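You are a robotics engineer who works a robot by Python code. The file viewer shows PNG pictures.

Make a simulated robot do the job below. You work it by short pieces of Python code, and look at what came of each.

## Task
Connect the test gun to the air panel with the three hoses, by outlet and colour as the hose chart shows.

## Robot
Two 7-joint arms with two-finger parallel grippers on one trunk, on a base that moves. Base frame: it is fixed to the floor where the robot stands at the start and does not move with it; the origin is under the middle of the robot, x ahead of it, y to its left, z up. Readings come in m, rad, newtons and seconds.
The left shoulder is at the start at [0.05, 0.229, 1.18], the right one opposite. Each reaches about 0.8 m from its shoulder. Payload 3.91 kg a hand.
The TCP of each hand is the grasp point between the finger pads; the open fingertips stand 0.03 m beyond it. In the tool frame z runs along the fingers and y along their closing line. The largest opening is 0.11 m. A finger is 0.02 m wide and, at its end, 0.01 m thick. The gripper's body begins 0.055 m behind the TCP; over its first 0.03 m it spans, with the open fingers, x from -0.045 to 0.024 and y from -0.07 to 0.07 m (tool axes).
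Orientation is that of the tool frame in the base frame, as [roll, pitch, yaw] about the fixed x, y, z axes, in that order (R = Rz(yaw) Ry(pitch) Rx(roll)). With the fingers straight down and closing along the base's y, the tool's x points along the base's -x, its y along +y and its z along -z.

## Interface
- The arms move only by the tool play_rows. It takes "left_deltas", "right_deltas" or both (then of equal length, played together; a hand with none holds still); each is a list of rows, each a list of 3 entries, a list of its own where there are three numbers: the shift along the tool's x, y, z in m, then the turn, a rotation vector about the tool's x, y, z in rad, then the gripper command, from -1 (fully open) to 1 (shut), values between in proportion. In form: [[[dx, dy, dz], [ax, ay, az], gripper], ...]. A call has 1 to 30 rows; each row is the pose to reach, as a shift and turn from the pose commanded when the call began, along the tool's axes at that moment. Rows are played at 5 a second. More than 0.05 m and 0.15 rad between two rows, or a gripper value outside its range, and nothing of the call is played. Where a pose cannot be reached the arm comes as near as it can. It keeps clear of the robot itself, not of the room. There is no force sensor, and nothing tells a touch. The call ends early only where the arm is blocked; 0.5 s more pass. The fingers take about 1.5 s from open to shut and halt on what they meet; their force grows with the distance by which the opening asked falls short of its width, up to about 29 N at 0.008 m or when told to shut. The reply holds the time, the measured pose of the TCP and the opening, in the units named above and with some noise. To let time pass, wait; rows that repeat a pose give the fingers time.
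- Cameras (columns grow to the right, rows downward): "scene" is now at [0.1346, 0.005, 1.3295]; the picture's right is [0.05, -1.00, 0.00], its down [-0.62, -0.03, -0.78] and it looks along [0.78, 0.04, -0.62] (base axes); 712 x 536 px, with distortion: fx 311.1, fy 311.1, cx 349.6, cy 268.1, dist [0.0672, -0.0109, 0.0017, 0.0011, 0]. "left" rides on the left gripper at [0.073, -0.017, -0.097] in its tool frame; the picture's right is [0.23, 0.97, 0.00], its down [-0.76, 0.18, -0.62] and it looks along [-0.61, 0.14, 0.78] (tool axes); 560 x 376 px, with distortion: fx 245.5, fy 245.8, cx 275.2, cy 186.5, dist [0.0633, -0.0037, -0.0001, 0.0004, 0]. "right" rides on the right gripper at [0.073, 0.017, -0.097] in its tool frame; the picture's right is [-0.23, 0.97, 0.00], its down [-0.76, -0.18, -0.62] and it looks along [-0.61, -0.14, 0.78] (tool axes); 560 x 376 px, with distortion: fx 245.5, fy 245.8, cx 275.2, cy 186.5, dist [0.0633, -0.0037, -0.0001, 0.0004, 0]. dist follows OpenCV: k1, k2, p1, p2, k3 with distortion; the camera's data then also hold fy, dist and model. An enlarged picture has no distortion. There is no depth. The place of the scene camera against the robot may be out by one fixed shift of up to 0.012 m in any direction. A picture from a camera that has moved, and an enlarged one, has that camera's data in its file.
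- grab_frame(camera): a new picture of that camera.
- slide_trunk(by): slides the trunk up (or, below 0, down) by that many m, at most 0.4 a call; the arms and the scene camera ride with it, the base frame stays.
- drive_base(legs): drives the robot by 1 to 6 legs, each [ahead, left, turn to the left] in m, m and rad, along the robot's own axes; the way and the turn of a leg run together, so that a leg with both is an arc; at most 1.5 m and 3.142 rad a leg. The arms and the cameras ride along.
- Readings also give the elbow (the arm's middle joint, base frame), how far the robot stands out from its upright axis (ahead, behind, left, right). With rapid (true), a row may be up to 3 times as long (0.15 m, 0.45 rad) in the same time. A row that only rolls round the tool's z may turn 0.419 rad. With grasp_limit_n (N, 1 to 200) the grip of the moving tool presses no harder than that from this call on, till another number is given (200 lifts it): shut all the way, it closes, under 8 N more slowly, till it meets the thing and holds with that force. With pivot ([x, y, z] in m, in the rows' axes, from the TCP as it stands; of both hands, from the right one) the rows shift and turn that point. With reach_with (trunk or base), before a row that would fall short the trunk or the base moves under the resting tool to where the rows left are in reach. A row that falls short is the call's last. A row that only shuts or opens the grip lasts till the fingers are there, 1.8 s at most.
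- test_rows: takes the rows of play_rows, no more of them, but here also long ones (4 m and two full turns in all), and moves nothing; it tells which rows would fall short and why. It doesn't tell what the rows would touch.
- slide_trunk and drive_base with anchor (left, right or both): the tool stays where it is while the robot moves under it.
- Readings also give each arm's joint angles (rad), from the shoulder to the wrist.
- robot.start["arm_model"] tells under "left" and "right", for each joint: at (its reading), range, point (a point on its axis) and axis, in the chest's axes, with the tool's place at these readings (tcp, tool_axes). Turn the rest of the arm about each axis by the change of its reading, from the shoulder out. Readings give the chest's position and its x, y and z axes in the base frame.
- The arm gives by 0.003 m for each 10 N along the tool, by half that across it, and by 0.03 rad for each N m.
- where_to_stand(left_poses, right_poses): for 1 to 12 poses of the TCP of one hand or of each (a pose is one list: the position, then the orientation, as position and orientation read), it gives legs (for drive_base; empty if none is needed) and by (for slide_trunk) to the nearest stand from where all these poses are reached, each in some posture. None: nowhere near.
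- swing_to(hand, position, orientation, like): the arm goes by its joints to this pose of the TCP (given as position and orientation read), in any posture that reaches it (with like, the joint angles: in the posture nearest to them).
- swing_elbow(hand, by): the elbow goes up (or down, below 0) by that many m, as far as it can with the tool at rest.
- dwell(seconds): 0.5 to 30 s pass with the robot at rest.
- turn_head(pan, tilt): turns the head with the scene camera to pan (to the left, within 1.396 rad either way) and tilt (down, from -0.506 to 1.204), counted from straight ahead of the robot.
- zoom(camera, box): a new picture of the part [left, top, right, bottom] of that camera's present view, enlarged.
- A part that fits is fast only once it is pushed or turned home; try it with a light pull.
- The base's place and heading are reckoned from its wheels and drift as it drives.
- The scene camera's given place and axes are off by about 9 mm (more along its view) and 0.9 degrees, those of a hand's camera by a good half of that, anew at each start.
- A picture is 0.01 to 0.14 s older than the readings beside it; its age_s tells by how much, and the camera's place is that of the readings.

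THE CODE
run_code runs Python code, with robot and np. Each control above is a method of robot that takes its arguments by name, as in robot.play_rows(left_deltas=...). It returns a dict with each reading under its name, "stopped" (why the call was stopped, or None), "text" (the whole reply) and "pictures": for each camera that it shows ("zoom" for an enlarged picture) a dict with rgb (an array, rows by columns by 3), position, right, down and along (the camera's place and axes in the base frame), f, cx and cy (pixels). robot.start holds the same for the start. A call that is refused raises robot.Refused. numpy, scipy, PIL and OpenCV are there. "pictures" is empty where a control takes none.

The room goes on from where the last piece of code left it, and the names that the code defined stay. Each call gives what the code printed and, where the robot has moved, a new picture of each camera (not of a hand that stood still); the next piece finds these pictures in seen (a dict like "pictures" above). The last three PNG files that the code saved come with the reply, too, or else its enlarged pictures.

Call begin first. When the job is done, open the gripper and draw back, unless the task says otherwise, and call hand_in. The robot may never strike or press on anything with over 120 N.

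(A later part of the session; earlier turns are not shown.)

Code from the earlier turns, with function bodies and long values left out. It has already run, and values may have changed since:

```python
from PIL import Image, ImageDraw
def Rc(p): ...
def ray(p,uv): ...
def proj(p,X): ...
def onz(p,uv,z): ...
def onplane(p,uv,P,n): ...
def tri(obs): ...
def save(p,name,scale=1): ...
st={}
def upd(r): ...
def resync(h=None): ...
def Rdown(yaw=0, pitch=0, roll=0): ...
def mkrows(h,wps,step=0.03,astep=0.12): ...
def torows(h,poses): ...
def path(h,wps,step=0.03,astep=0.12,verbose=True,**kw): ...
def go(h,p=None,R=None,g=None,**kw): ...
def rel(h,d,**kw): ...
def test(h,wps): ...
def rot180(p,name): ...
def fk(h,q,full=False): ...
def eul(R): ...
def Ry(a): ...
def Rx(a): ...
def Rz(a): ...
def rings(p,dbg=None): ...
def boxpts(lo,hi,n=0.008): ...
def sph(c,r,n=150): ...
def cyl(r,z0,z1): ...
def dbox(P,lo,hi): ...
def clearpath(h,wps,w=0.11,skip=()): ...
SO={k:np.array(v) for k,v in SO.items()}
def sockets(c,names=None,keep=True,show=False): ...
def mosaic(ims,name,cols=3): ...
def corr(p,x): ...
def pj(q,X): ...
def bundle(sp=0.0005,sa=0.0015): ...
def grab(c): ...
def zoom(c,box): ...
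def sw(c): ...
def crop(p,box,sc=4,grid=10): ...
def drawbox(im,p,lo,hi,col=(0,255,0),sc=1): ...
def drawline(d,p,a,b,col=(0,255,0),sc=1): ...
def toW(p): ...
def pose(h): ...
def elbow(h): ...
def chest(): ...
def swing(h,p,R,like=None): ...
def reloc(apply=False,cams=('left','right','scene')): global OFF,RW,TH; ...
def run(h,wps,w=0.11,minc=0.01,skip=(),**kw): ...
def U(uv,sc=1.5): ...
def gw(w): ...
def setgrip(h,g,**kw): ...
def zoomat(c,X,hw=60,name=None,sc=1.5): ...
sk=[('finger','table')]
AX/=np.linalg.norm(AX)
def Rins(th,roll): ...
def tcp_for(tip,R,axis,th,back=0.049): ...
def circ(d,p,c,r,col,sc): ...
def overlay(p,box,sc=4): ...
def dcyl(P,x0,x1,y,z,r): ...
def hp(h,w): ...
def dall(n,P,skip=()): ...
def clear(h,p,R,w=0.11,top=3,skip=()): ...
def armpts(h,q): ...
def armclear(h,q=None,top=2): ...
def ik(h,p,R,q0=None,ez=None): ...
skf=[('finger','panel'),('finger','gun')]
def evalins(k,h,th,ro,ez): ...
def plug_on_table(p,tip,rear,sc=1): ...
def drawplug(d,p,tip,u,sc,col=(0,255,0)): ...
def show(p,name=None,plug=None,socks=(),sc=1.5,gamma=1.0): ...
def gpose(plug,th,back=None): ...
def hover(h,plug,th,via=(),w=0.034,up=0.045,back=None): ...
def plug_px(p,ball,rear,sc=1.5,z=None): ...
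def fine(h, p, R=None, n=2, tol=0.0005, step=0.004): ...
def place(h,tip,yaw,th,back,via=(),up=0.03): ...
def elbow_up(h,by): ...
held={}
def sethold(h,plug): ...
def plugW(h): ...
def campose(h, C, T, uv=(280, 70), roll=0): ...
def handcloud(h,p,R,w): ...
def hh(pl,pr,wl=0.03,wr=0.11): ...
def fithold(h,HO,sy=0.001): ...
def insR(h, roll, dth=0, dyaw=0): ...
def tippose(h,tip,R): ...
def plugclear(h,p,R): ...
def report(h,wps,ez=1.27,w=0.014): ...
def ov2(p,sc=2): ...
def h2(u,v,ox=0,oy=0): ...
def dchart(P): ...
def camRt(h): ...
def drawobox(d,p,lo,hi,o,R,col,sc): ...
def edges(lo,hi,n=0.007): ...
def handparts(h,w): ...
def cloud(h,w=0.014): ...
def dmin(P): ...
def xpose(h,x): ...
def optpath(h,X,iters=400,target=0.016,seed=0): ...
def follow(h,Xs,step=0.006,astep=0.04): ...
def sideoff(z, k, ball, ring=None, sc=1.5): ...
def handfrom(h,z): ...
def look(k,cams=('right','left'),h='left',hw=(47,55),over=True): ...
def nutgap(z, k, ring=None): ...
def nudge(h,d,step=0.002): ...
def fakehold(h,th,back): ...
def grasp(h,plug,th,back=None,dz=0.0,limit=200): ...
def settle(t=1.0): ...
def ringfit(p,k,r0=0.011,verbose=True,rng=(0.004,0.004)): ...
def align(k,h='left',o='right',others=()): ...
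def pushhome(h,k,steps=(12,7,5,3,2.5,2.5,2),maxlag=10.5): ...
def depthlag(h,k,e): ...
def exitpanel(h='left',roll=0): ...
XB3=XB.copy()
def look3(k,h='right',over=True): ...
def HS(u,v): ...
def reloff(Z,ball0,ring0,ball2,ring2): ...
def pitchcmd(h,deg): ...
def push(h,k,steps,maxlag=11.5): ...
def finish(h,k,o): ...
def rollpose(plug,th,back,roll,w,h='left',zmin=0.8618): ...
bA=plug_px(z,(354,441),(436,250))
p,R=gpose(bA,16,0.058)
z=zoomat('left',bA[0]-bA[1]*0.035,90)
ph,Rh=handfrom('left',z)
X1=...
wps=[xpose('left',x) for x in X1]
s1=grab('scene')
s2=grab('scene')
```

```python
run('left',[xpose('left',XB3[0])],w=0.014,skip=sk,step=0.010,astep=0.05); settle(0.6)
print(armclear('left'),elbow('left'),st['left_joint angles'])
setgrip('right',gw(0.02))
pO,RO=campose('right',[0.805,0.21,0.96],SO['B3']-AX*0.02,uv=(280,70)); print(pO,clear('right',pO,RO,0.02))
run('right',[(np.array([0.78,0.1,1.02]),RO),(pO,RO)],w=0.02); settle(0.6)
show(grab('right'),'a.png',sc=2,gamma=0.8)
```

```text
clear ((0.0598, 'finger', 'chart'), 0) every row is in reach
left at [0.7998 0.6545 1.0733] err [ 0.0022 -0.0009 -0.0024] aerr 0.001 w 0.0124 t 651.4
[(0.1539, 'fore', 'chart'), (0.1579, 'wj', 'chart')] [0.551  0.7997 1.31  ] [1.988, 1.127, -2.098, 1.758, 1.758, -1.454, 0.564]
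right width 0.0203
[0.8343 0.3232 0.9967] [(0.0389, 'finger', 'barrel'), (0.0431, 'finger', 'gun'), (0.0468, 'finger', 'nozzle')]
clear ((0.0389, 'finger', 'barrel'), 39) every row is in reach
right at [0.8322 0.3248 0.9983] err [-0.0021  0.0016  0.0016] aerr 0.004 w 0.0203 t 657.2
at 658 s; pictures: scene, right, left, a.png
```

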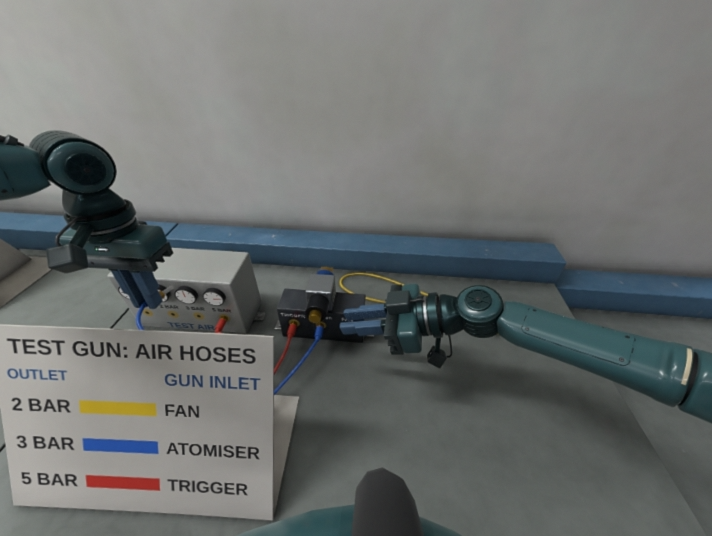

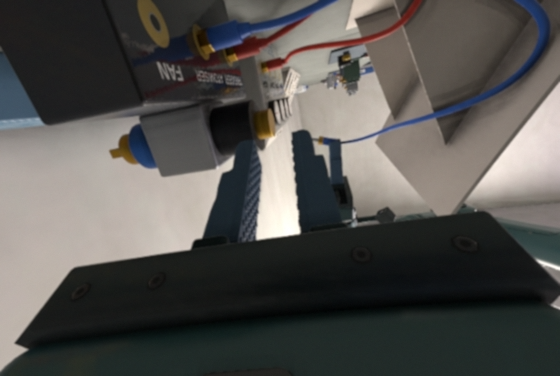

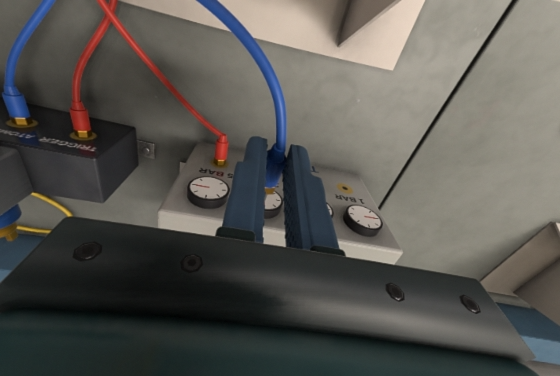

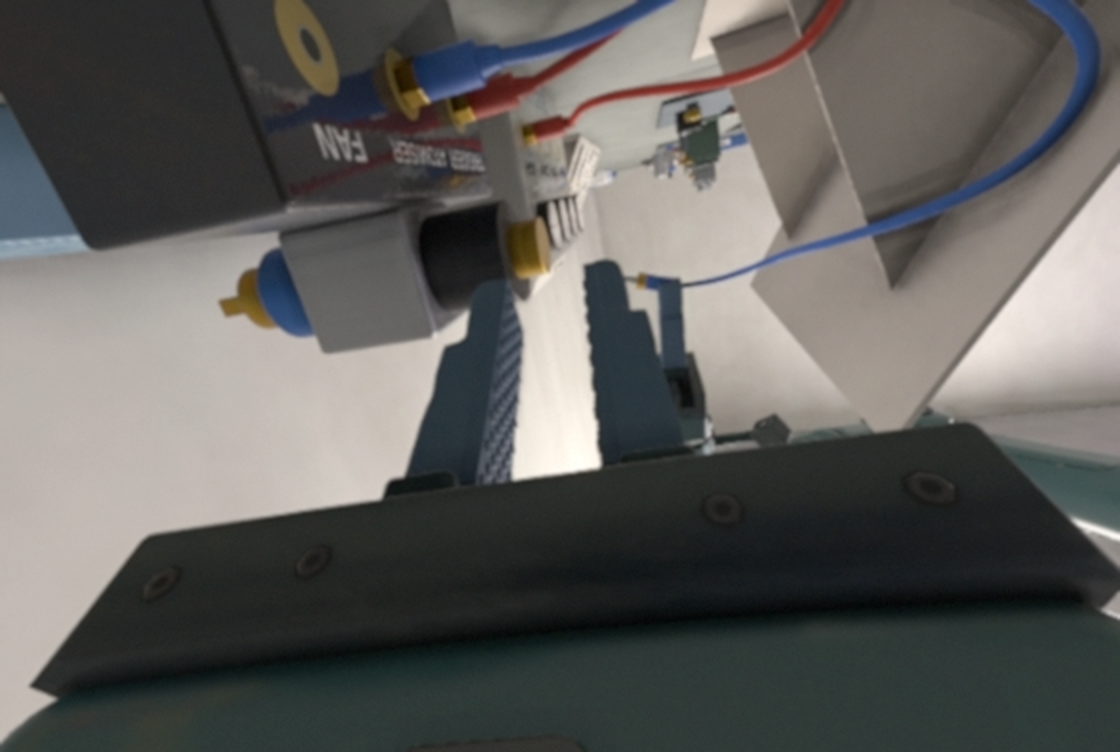

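```python
for C in ([0.79,0.24,1.03],[0.79,0.28,1.03],[0.79,0.32,1.02]):
    pO,RO=campose('right',C,SO['B3']-AX*0.02,uv=(280,70)); print(C,pO,clear('right',pO,RO,0.02))
pO,RO=campose('right',[0.79,0.27,1.025],SO['B3']-AX*0.02,uv=(280,70))
run('right',[(pO,RO)],w=0.02); settle(0.6)
follow('left',XB3[1:3]); print(hh())
zoomat('right',SO['B3']-AX*0.03,70,'a.png')
```

```text
[0.79, 0.24, 1.03] [0.825  0.3562 1.0474] [(0.0407, 'finger', 'barrel'), (0.0475, 'finger', 'nozzle'), (0.0536, 'finger', 'head')]
[0.79, 0.28, 1.03] [0.8273 0.3959 1.0443] [(0.027, 'finger', 'barrel'), (0.0338, 'finger', 'nozzle'), (0.0482, 'finger', 'head')]
[0.79, 0.32, 1.02] [0.8299 0.4351 1.0337] [(0.0301, 'finger', 'barrel'), (0.0376, 'body', 'chart'), (0.0388, 'finger', 'nozzle')]
clear ((0.019, 'finger', 'barrel'), 4) every row is in reach
right at [0.8267 0.3835 1.0398] err [ 0.     -0.0023 -0.0017] aerr 0.004 w 0.0203 t 659.0
tip [0.8594 0.6637 0.982 ] want [0.8581 0.6629 0.9839] [(0.0421, 'cam', 'chart')] [(0.1224, 'fore', 'chart')] elb [0.5708 0.7915 1.3012]
tip [0.87   0.6722 0.923 ] want [0.8694 0.6721 0.9237] [(0.0202, 'box', 'panel')] [(0.0855, 'fore', 'chart')] elb [0.5934 0.7795 1.2823]
Traceback (most recent call last):
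  File "code137", line 5, in <module>
    follow('left',XB3[1:3]); print(hh())
                                   ~~^^
TypeError: hh() missing 2 required positional arguments: 'pl' and 'pr'
at 665 s; pictures: scene, right, left
```

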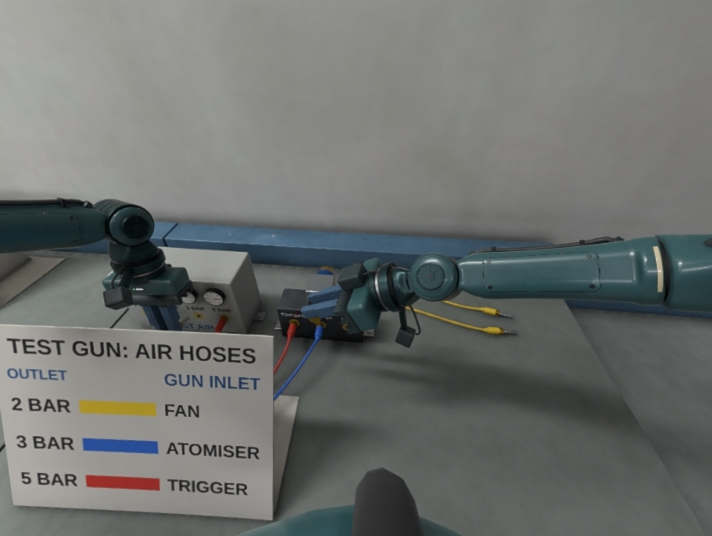

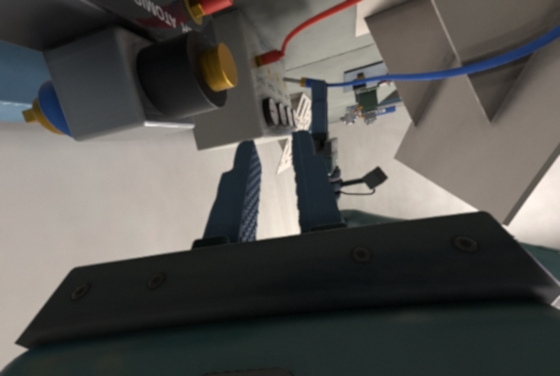

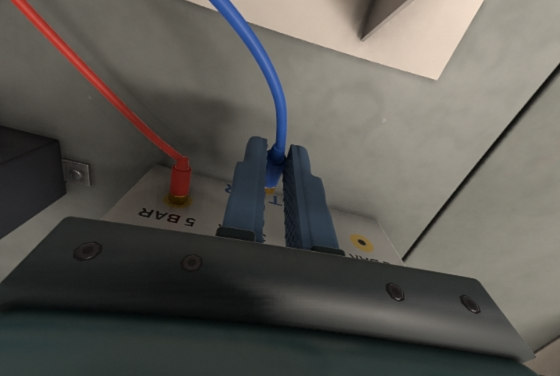

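```python
follow('left',XB3[3:4])
xa=XB3[3]*0.35+XB3[4]*0.65; xa[0]-=0.002; print(xa)
follow('left',[xa])
for ez in (1.25,1.28,1.31):
    q,e,el=ik('left',*xpose('left',XB3[4]),ez=ez); print(ez,armclear('left',q),el,e)
z=zoomat('right',SO['B3']-AX*0.03,60); show(z,'a.png',gamma=0.7)
```

```text
tip [0.8749 0.6716 0.8877] want [0.8739 0.6709 0.8883] [(0.0205, 'box', 'gB3')] [(0.0373, 'fore', 'chart')] elb [0.569  0.7945 1.2622]
[ 0.879   0.6672  0.9022 -0.3224 -4.3943 -0.1528]
tip [0.8797 0.6681 0.9009] want [0.879  0.6672 0.9022] [(0.0185, 'cam', 'chart')] [(0.0213, 'wj', 'chart')] elb [0.5534 0.8055 1.2665]
1.25 [(0.0111, 'wj', 'chart'), (0.0185, 'fore', 'chart')] [0.5399 0.811  1.2501] 8.255767455002714e-06
1.28 [(0.0108, 'wj', 'chart'), (0.0236, 'fore', 'chart')] [0.5548 0.8032 1.2799] 1.1835522615874807e-05
1.31 [(0.0107, 'wj', 'chart'), (0.0272, 'fore', 'chart')] [0.5697 0.7918 1.3058] 0.00021772822948641562
at 670 s; pictures: scene, left, a.png
```

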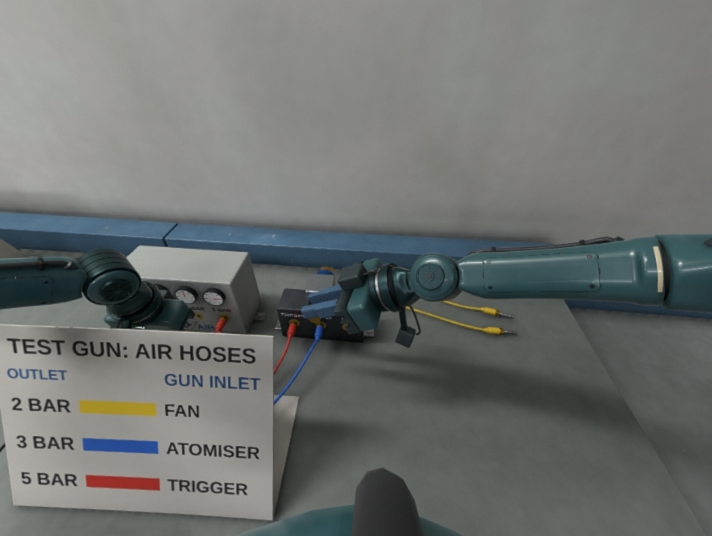

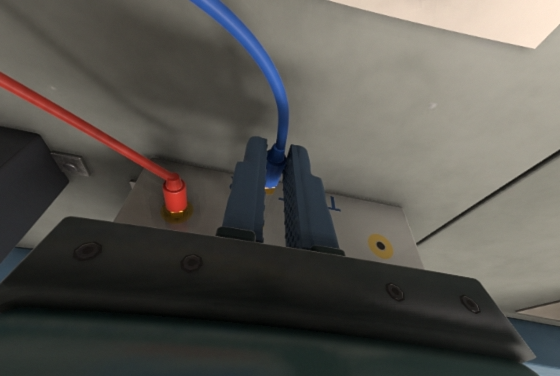

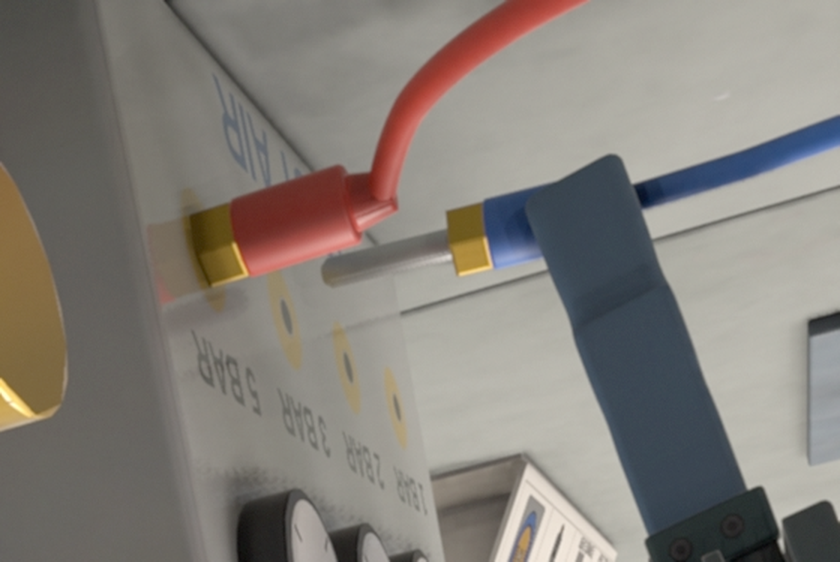

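```python
follow('left',[XB3[4]-np.array([0.001,0,0,0,0,0])])
Z,Sr=align('B3',others=('B2',))
```

```text
tip [0.8842 0.6648 0.9086] want [0.8838 0.6652 0.9096] [(0.016, 'cam', 'chart')] [(0.0105, 'wj', 'chart')] elb [0.5459 0.8107 1.2612]
tip by picture pose [0.8844 0.665  0.9088]
B3 apparent offset y,z mm [-1.2  -0.71] inliers 43 rms 0.08
own camera: tip - socket mm [-4.43  1.07 -0.11]
B3 apparent offset y,z mm [-5.05  1.17] inliers 124 rms 0.16
side ring px [336.6583 305.0886]
at 671 s; pictures: scene, left, a.png
```

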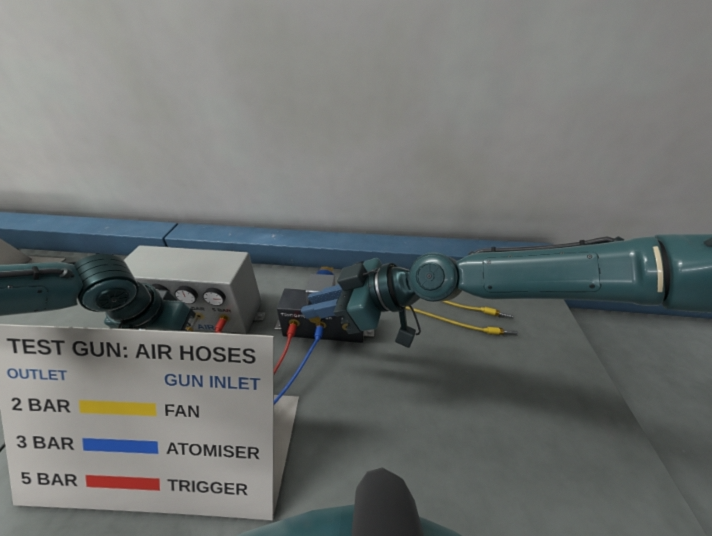

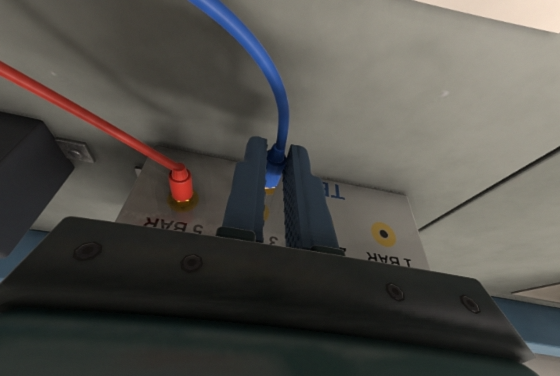

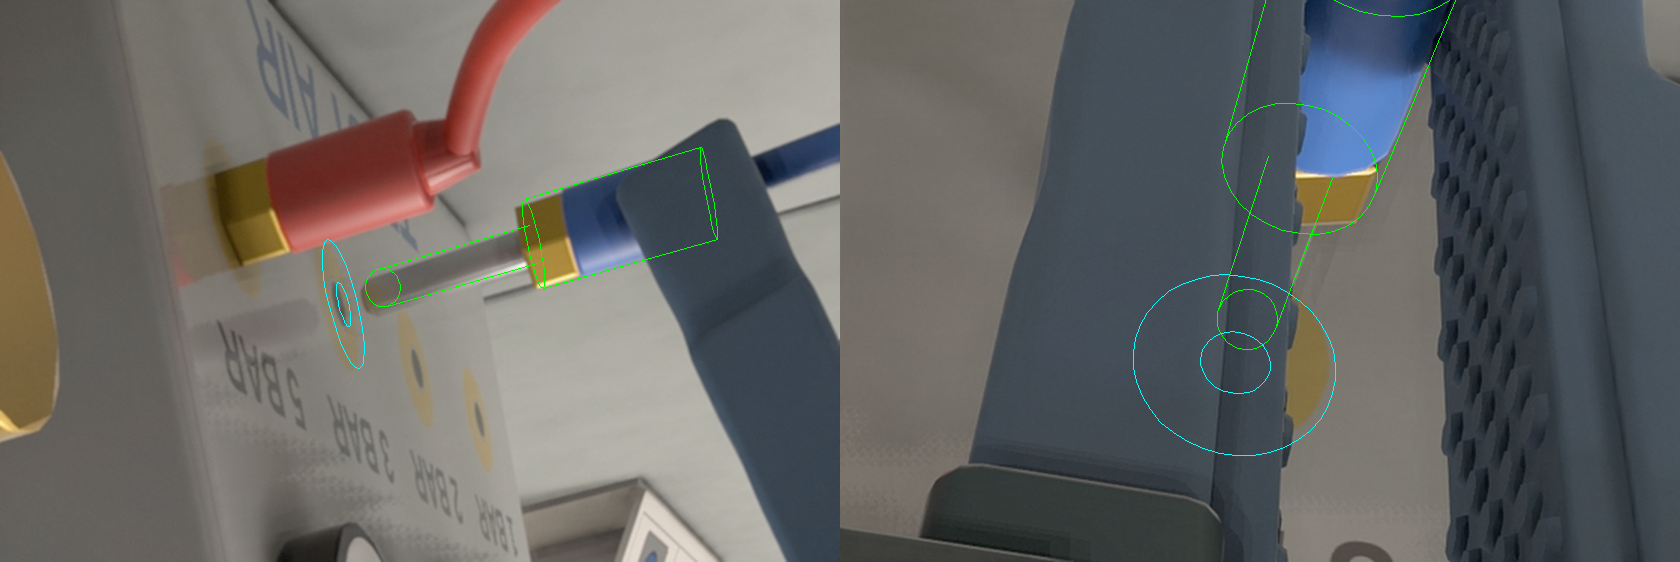

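```python
nudge('left',[2,-1.0,0])
Z,Sr=align('B3',others=('B1',))
mosaic([show(Z[0],gamma=0.7),show(Z[1],gamma=0.7)],'b.png',2)
```

```text
tip [0.8854 0.6644 0.9086] dir [ 1.     -0.0094 -0.0002] cmd err [-0.5  0.4 -1. ] w 0.0124
tip by picture pose [0.8864 0.6645 0.9102]
B3 apparent offset y,z mm [-1.2   0.86] inliers 46 rms 0.08
own camera: tip - socket mm [-2.43  0.53 -0.29]
B1 apparent offset y,z mm [-2.08  0.7 ] inliers 154 rms 0.09
   via B1 [-2.43  1.41 -0.13]
B3 apparent offset y,z mm [-5.02  1.15] inliers 132 rms 0.16
side ring px [336.6667 304.9308]
at 673 s; pictures: scene, a.png, b.png
```

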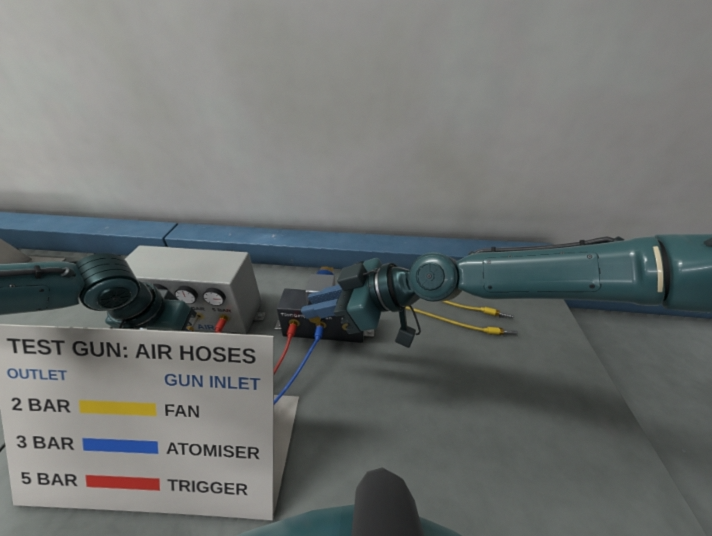

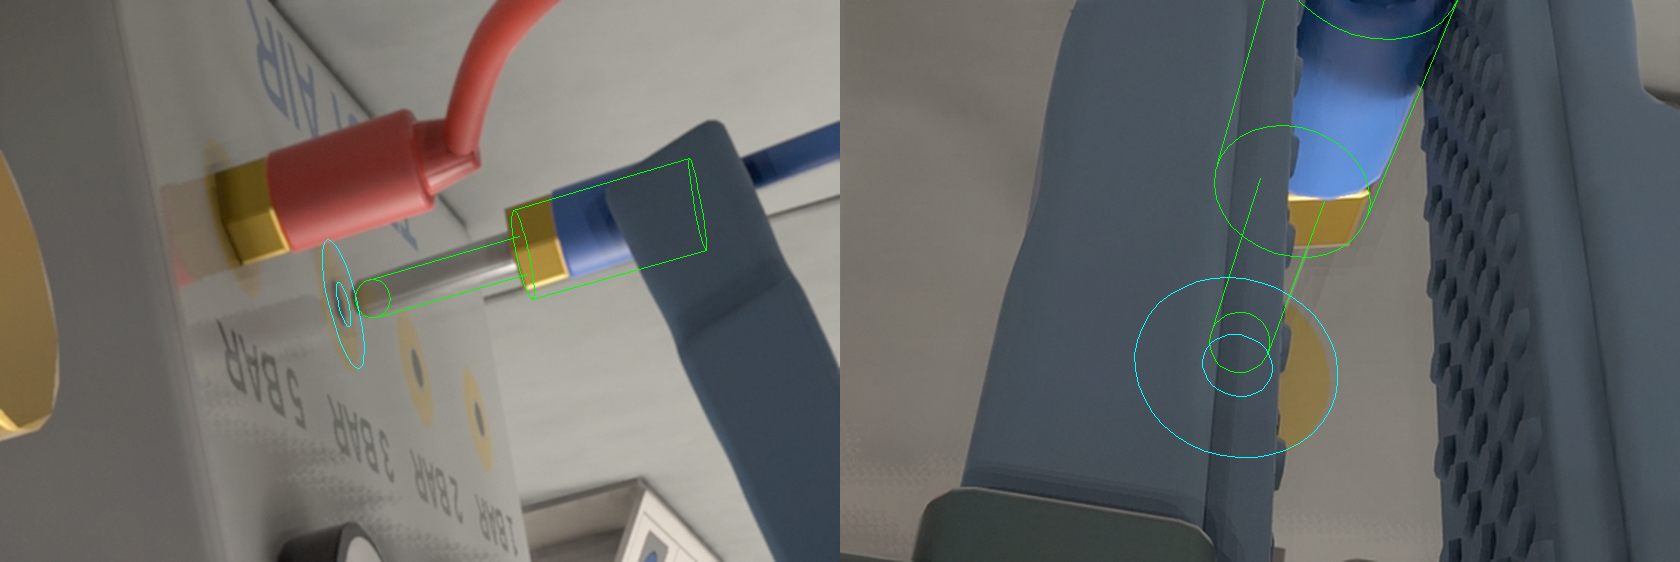

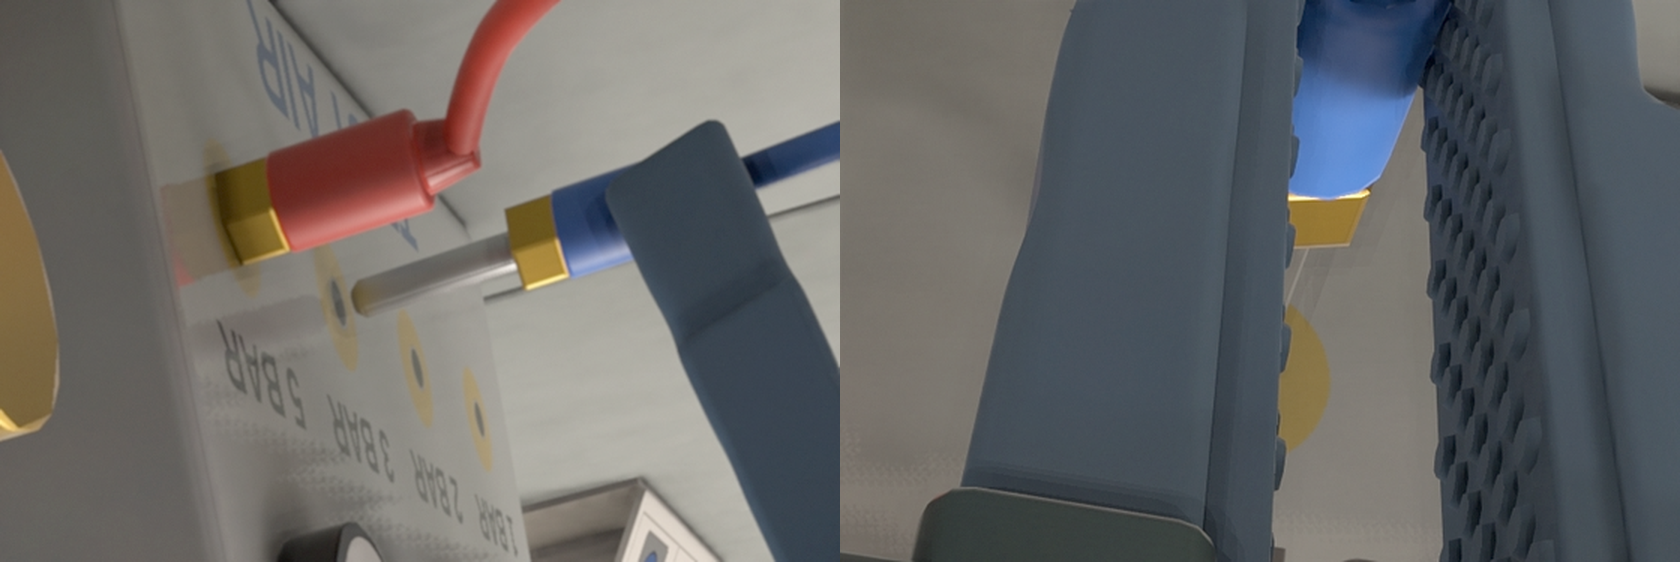

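```python
nudge('left',[1.0,-0.7,-0.3])
Z,Sr=align('B3',others=('B1',))
a=np.array(Z[0]['rgb'],float)[120:240,190:400]; a=(a-a.min())/(np.percentile(a,99.5)-a.min()); 
Image.fromarray((np.clip(a,0,1)*255).astype(np.uint8)).resize((210*7,120*7),Image.BICUBIC).save('b.png')
```

```text
tip [0.8875 0.6628 0.9088] dir [ 1.     -0.0094 -0.0002] cmd err [ 0.7 -0.5 -0.5] w 0.0124
tip by picture pose [0.8878 0.6656 0.909 ]
B3 apparent offset y,z mm [0.65 0.6 ] inliers 50 rms 0.04
own camera: tip - socket mm [-1.09 -0.17 -1.19]
B1 apparent offset y,z mm [-0.41  0.61] inliers 153 rms 0.09
   via B1 [-1.09  0.9  -1.2 ]
B3 apparent offset y,z mm [-4.86  1.17] inliers 125 rms 0.15
side ring px [336.9653 305.2921]
at 674 s; pictures: scene, a.png, b.png
```

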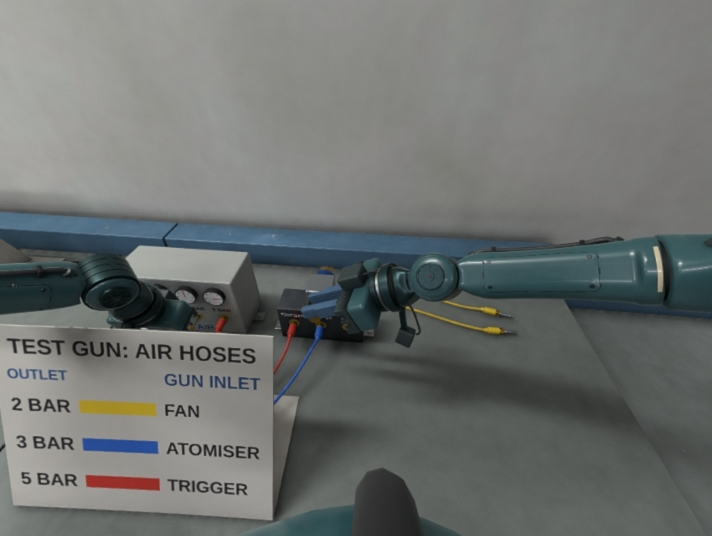

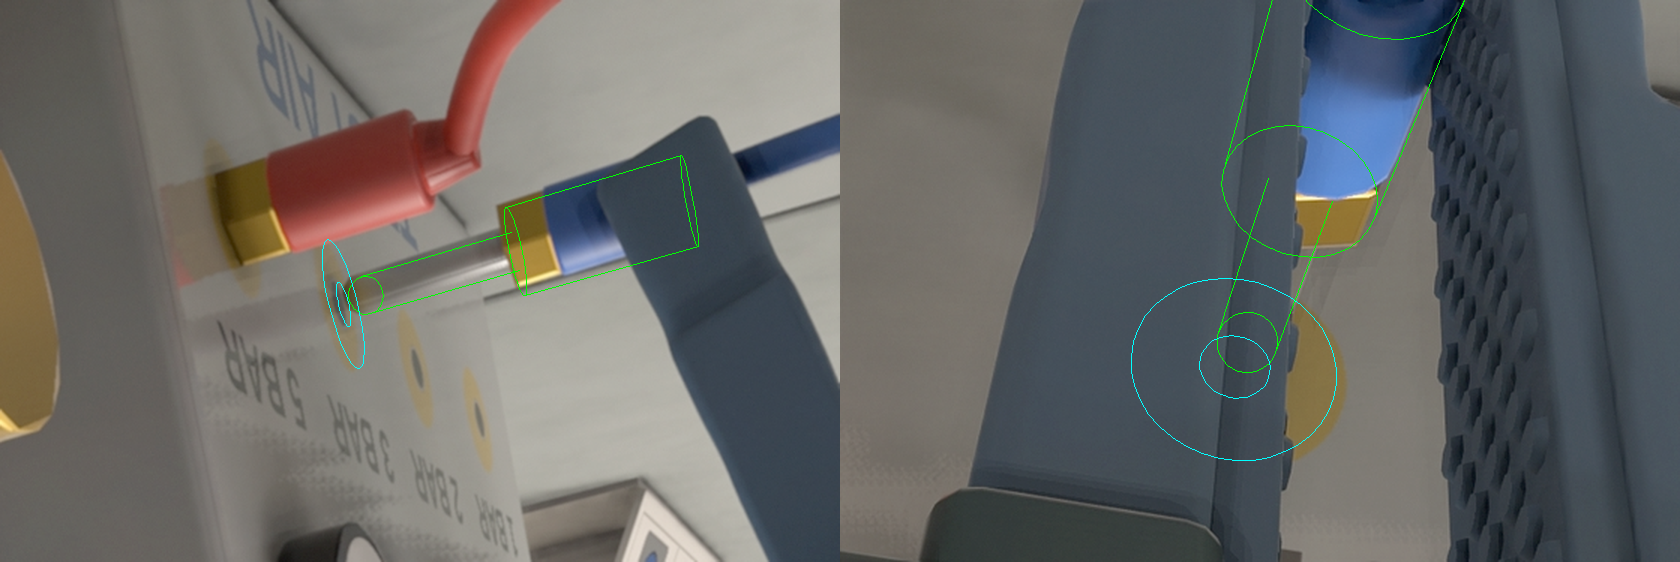

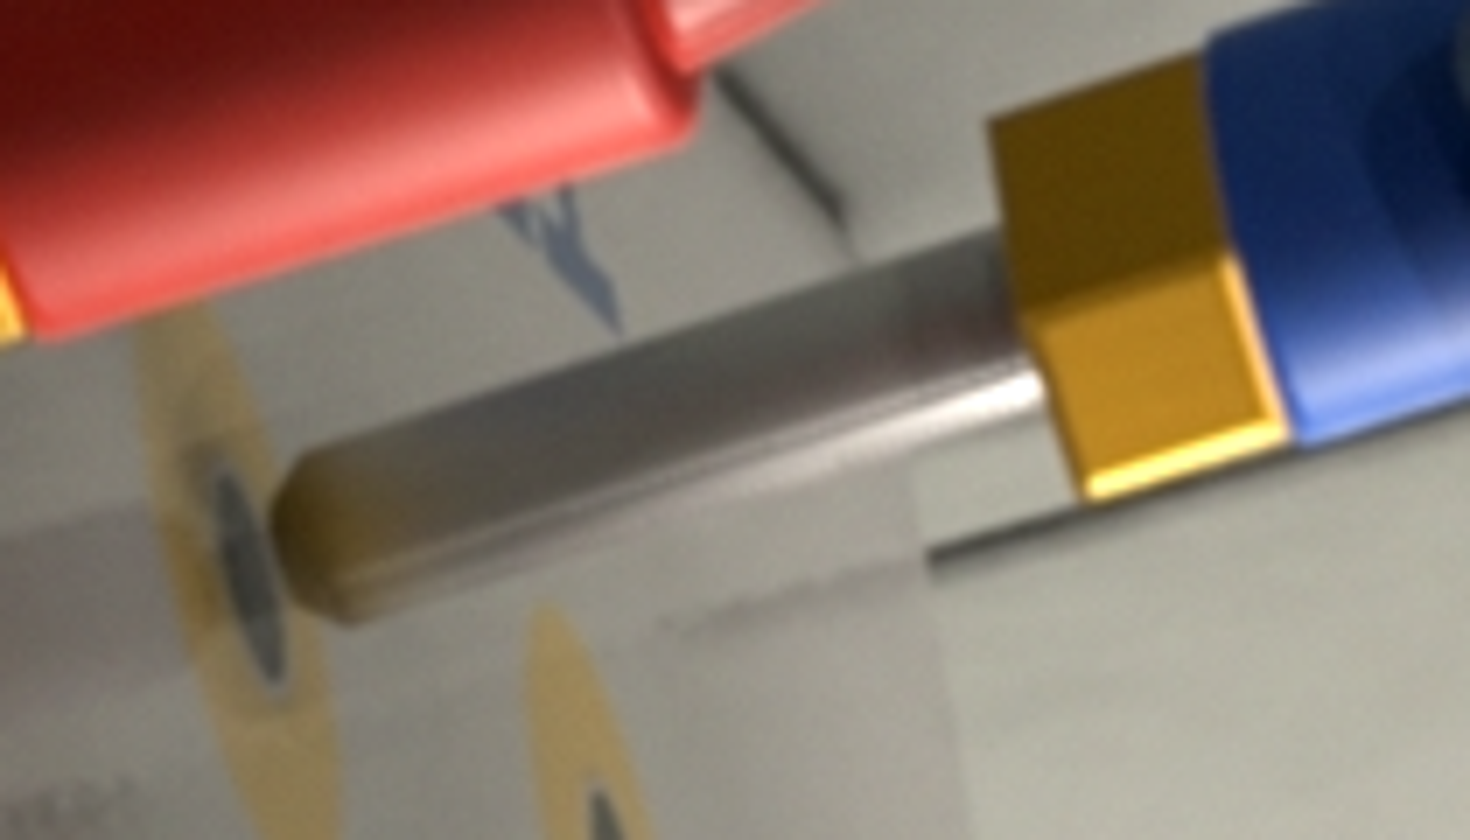

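```python
nudge('left',[0,0,0.4])
d,l=push('left','B3',[4,4,4],maxlag=3.5)
Z=look('B3',over=False)
```

```text
tip [0.8875 0.6628 0.9088] dir [ 1.     -0.0094 -0.0002] cmd err [ 0.7 -0.5 -0.9] w 0.0124
tip [0.8907 0.6649 0.908 ] dir [ 1.     -0.0094 -0.0002] cmd err [-0.1  1.7 -1.7] w 0.0124
   depth 1.9 lag 0.1
tip [0.8945 0.665  0.9091] dir [ 1.     -0.0092 -0.0002] cmd err [-0.3  1.8 -0.6] w 0.0124
   depth 5.7 lag 0.3
tip [0.8976 0.664  0.9087] dir [ 1.     -0.0094 -0.0022] cmd err [-1.2  0.9 -0.9] w 0.0124
   depth 8.7 lag 1.2
tip by picture pose [0.8986 0.6647 0.9077]
at 679 s; pictures: scene, left, a.png
```

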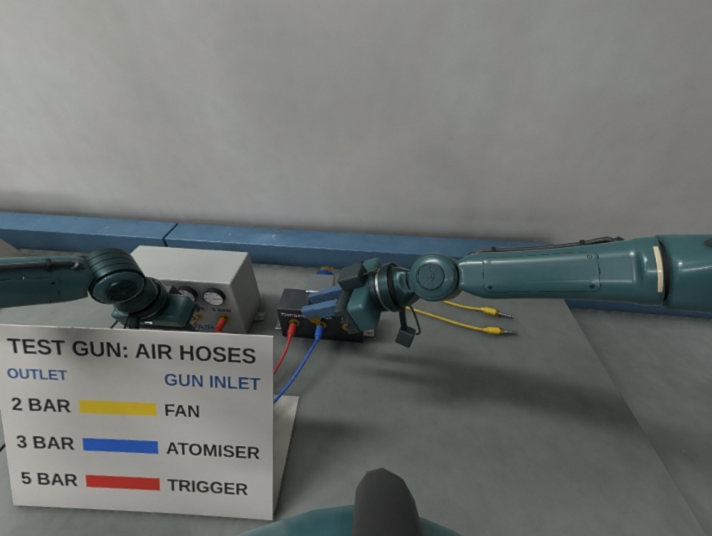

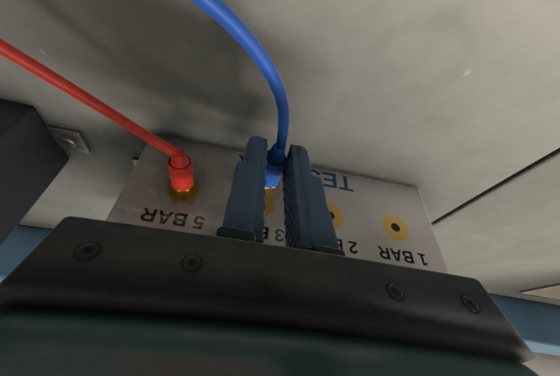

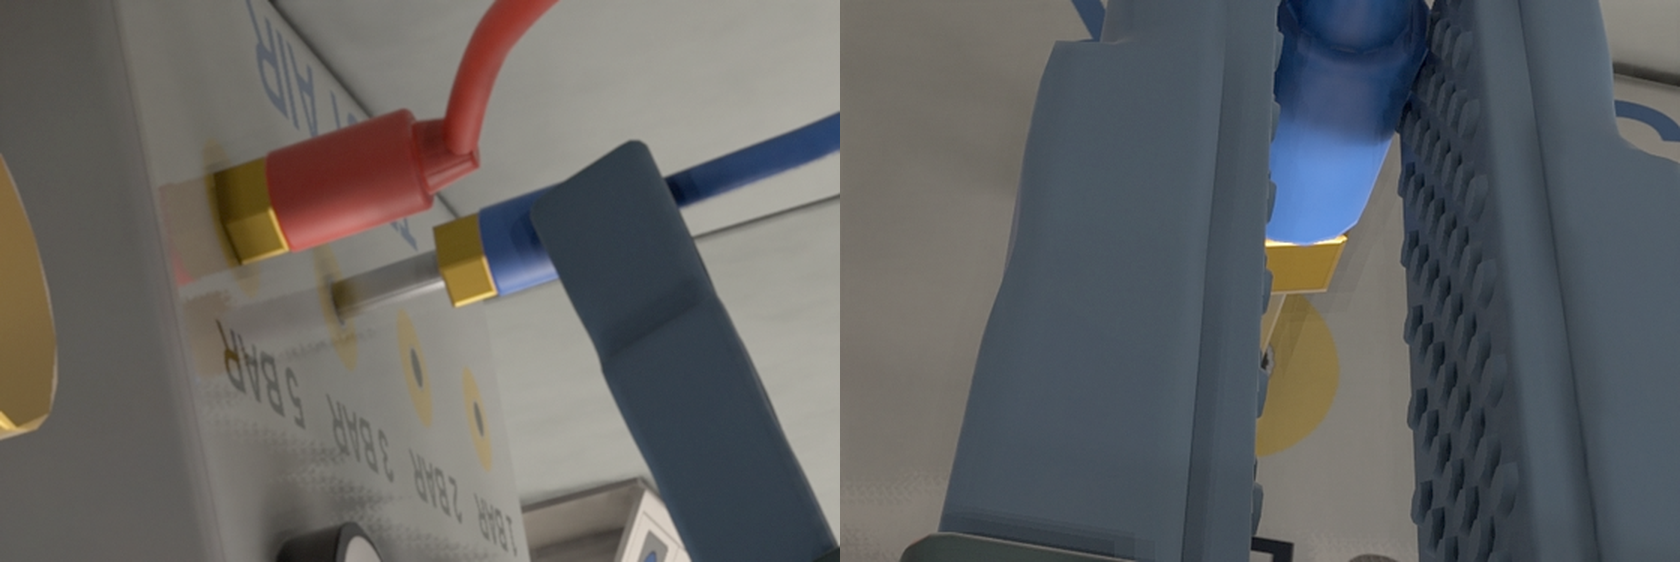

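```python
nudge('left',[0,0.3,0.3])
d,l=push('left','B3',[10],maxlag=8)
pitchcmd('left',1.1)
d,l=push('left','B3',[7,4,3,3,2.5],maxlag=13.5)
Z=look('B3',over=False)
```

```text
tip [0.8977 0.6641 0.9087] dir [ 1.     -0.0094 -0.0022] cmd err [-1.1  0.6 -1.2] w 0.0124
tip [0.9071 0.6639 0.9086] dir [ 0.9999 -0.0112 -0.0062] cmd err [-1.6  0.6 -1. ] w 0.0124
   depth 18.2 lag 1.6
tip [0.908  0.6635 0.9094] dir [ 1.     -0.0093 -0.0012] cmd err [-7.4  0.1  0.2] w 0.0124
   depth 19.1 lag 7.4
tip [0.9098 0.6643 0.9091] dir [ 1.     -0.0066 -0.0102] cmd err [-9.3  0.7  0.5] w 0.0124
   depth 21.0 lag 9.3
tip [0.914  0.6653 0.9088] dir [ 0.9999 -0.0093 -0.0082] cmd err [-8.1  1.9 -0. ] w 0.0124
   depth 25.2 lag 8.1
tip [0.9164 0.6642 0.9076] dir [ 1.     -0.0093 -0.0062] cmd err [-8.8  0.8 -1.3] w 0.0124
   depth 27.6 lag 8.8
tip [0.9195 0.6637 0.9079] dir [ 1.     -0.0093 -0.0062] cmd err [-8.2  0.4 -1. ] w 0.0124
   depth 30.7 lag 8.2
tip by picture pose [0.9188 0.6639 0.9091]
at 689 s; pictures: scene, left, a.png
```

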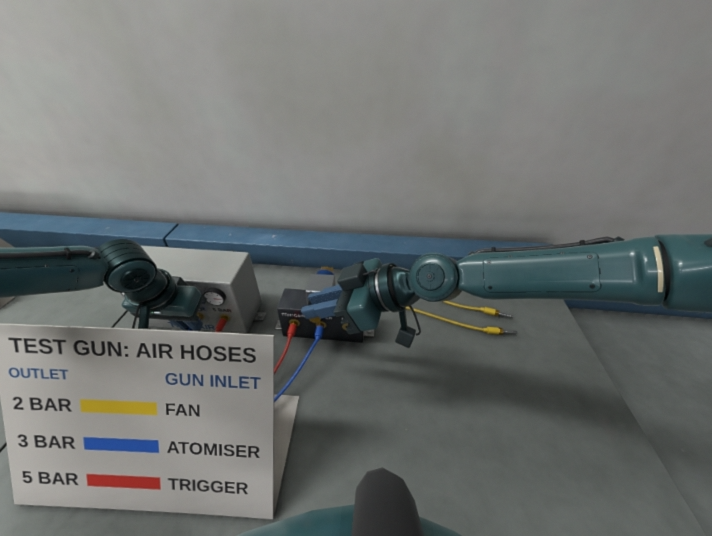

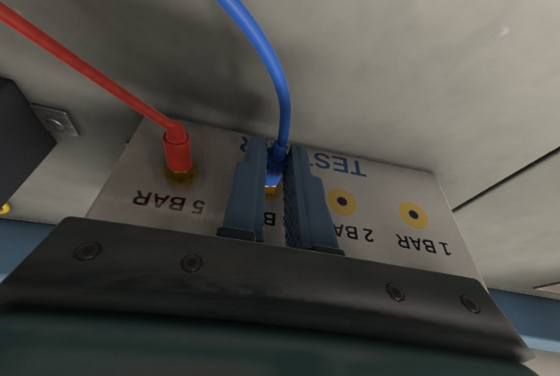

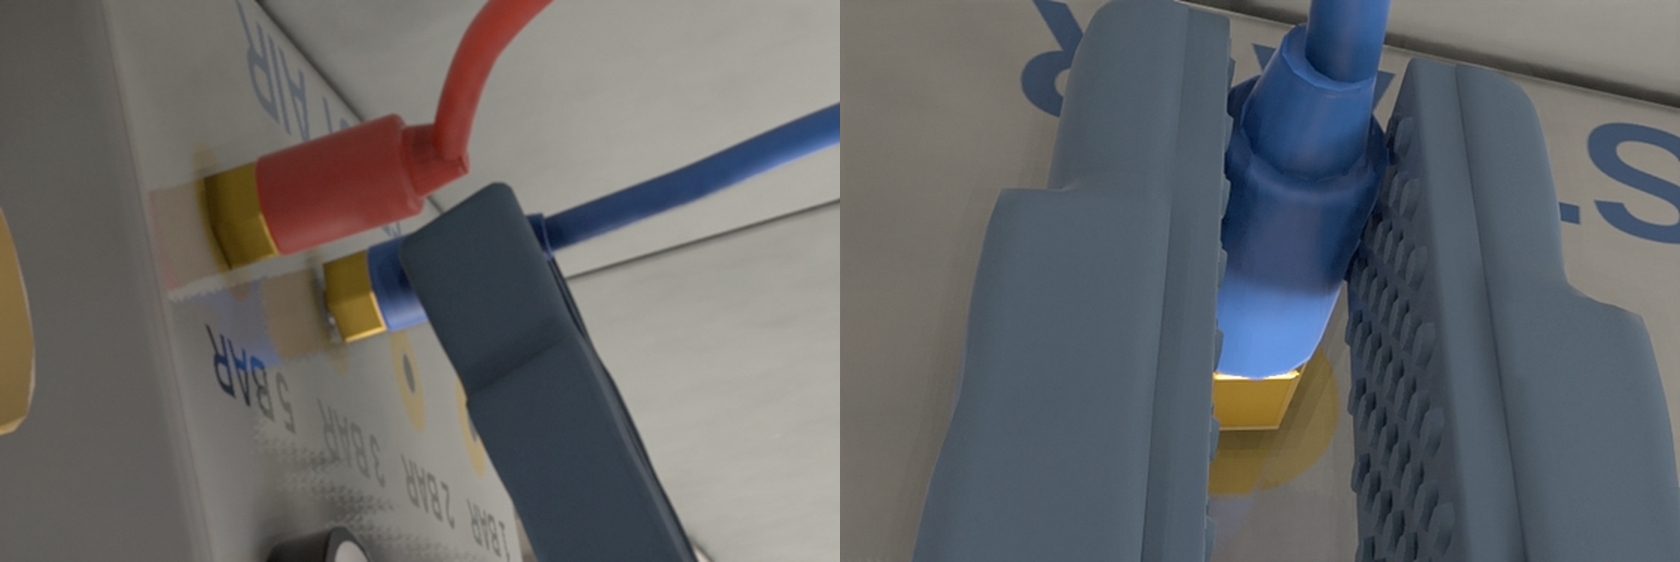

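```python
d,l=push('left','B3',[2,1.5],maxlag=12.5)
Z=look('B3',over=False)
```

```text
tip [0.922  0.6644 0.9088] dir [ 1.     -0.0093 -0.0062] cmd err [-7.8  1.  -0.1] w 0.0124
   depth 33.1 lag 7.8
tip [0.9228 0.6644 0.9074] dir [ 0.9999 -0.0093 -0.0082] cmd err [-8.3  1.  -1.4] w 0.0125
   depth 34.0 lag 8.3
tip by picture pose [0.9207 0.6637 0.9098]
at 691 s; pictures: scene, a.png
```

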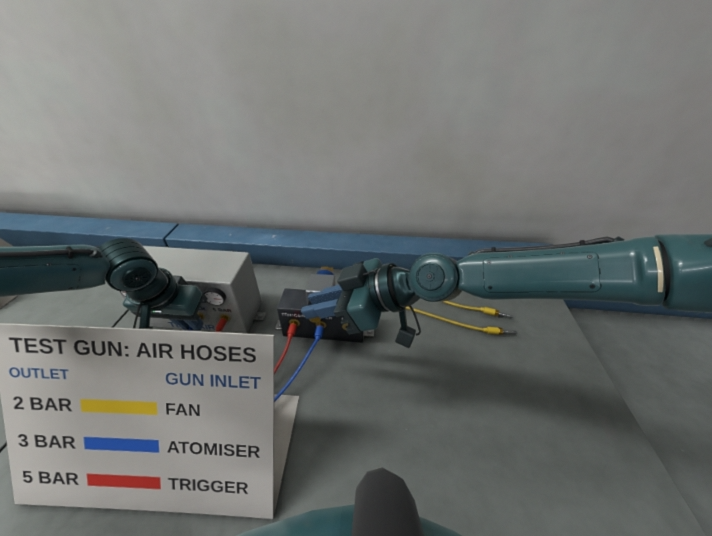

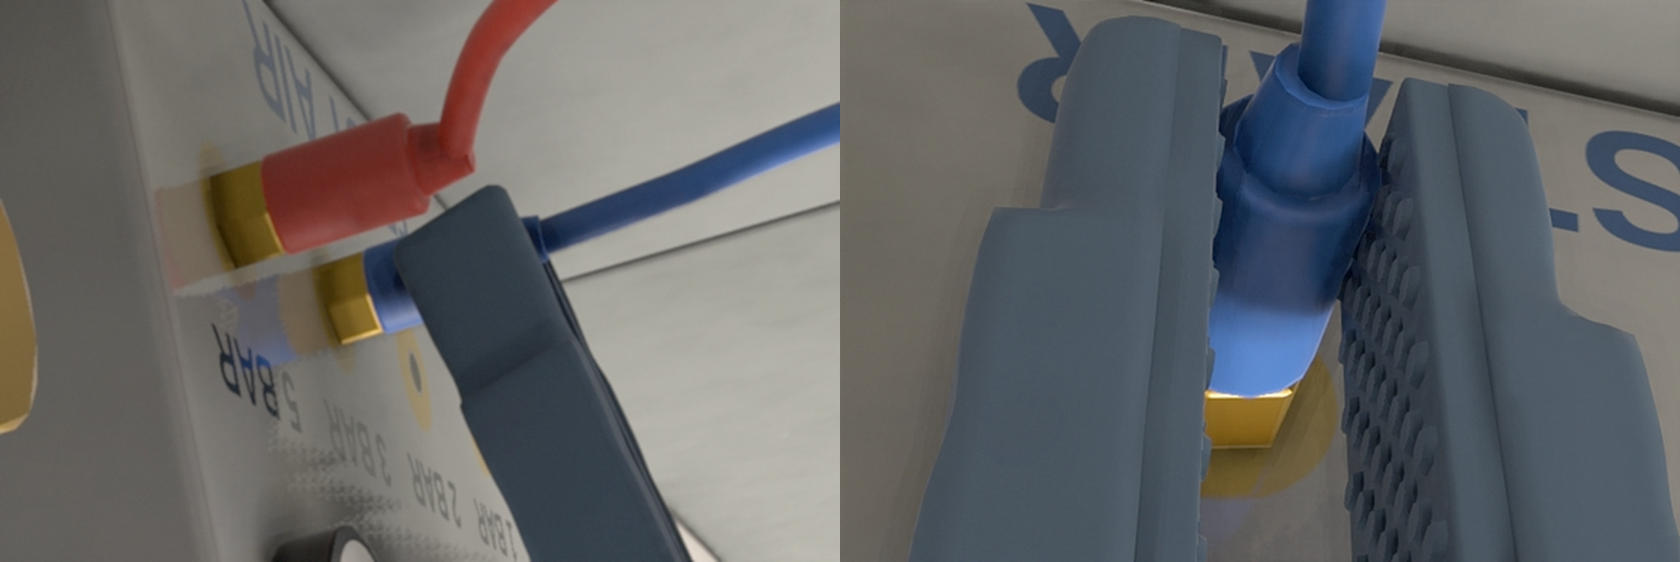

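```python
d,l=push('left','B3',[1.0],maxlag=12.5)
finish('left','B3','right')
```

```text
tip [0.9218 0.6631 0.9078] dir [ 0.9999 -0.0076 -0.0112] cmd err [-10.3  -0.4  -0.8] w 0.0126
   depth 32.9 lag 10.3
tip [0.9226 0.6643 0.9082] dir [ 0.9999 -0.007  -0.0132] cmd err [-10.9   0.8  -0.2] w 0.0129
   depth 33.8 lag 10.9
tip [0.9229 0.6641 0.9094] dir [ 0.9999 -0.0106  0.0078] cmd err [-0.8  0.8 -0.4] w 0.0129
tip [0.9229 0.6642 0.9093] dir [ 1.     -0.0076 -0.0012] cmd err [ 1.9  0.7 -0.6] w 0.0129
tip [0.9228 0.6642 0.9093] dir [ 1.     -0.0076 -0.0032] cmd err [-1.1  0.7 -0.5] w 0.0129
left width 0.0234
at 699 s; pictures: scene, left, a.png
```

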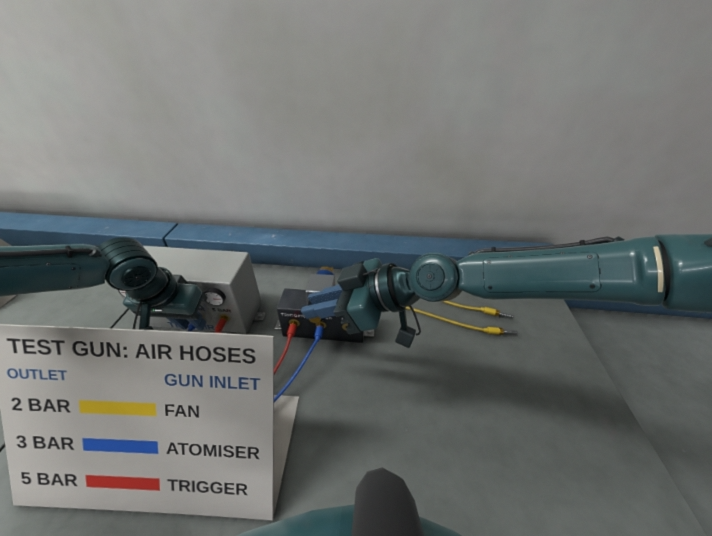

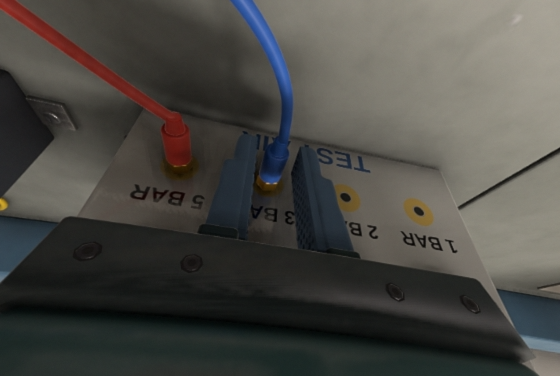

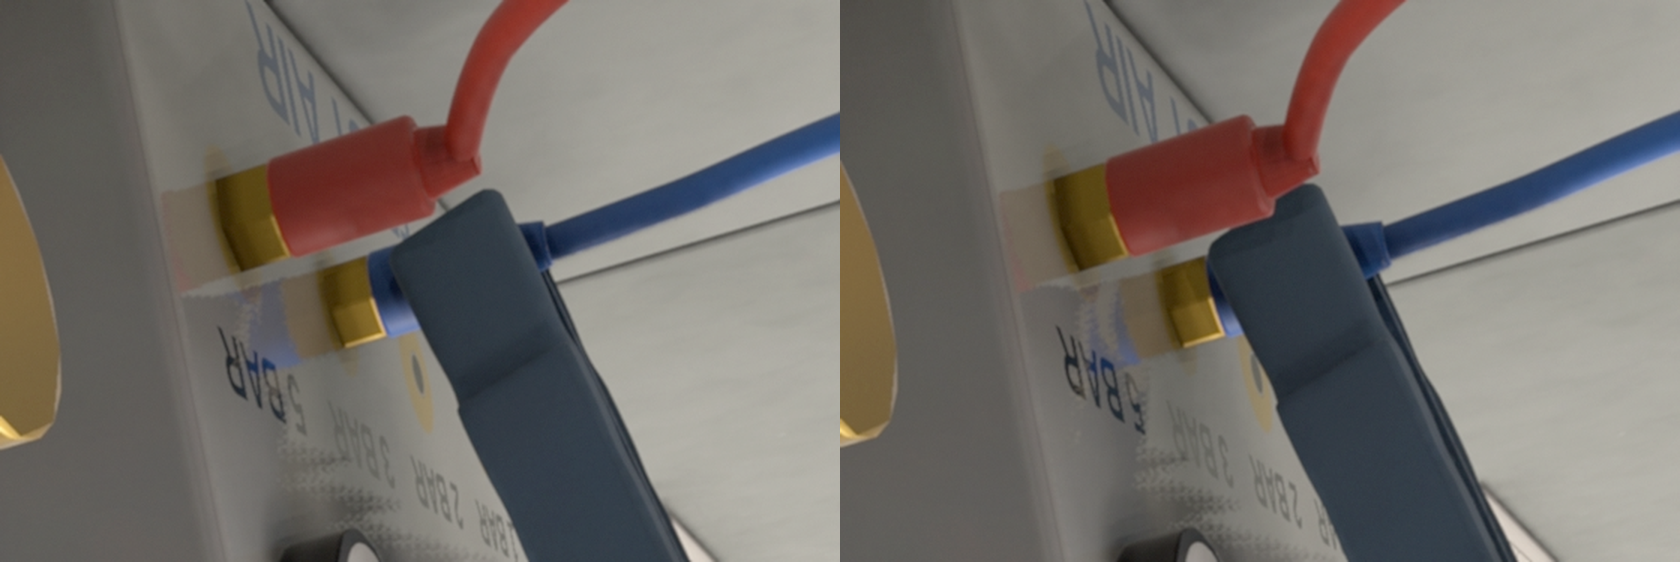

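```python
wp=exitpanel(); run('left',wp,w=0.024,skip=skf,step=0.008,astep=0.04,minc=0.008); settle(0.6)
zoomat('right',SO['B3']-AX*0.015,47,'a.png')
show(grab('left'),'b.png',sc=2)
```

```text
(-0.014, -0.012, 16, 3) [0.01   0.0187 0.021  0.0204 0.0202 0.0203 0.0204 0.0207]
clear ((0.01, 'box', 'panel'), 0) every row is in reach
left at [0.8477 0.6642 1.1232] err [ 0.001   0.0002 -0.0018] aerr 0.007 w 0.0234 t 704.6
at 705 s; pictures: scene, left, a.png, b.png
```

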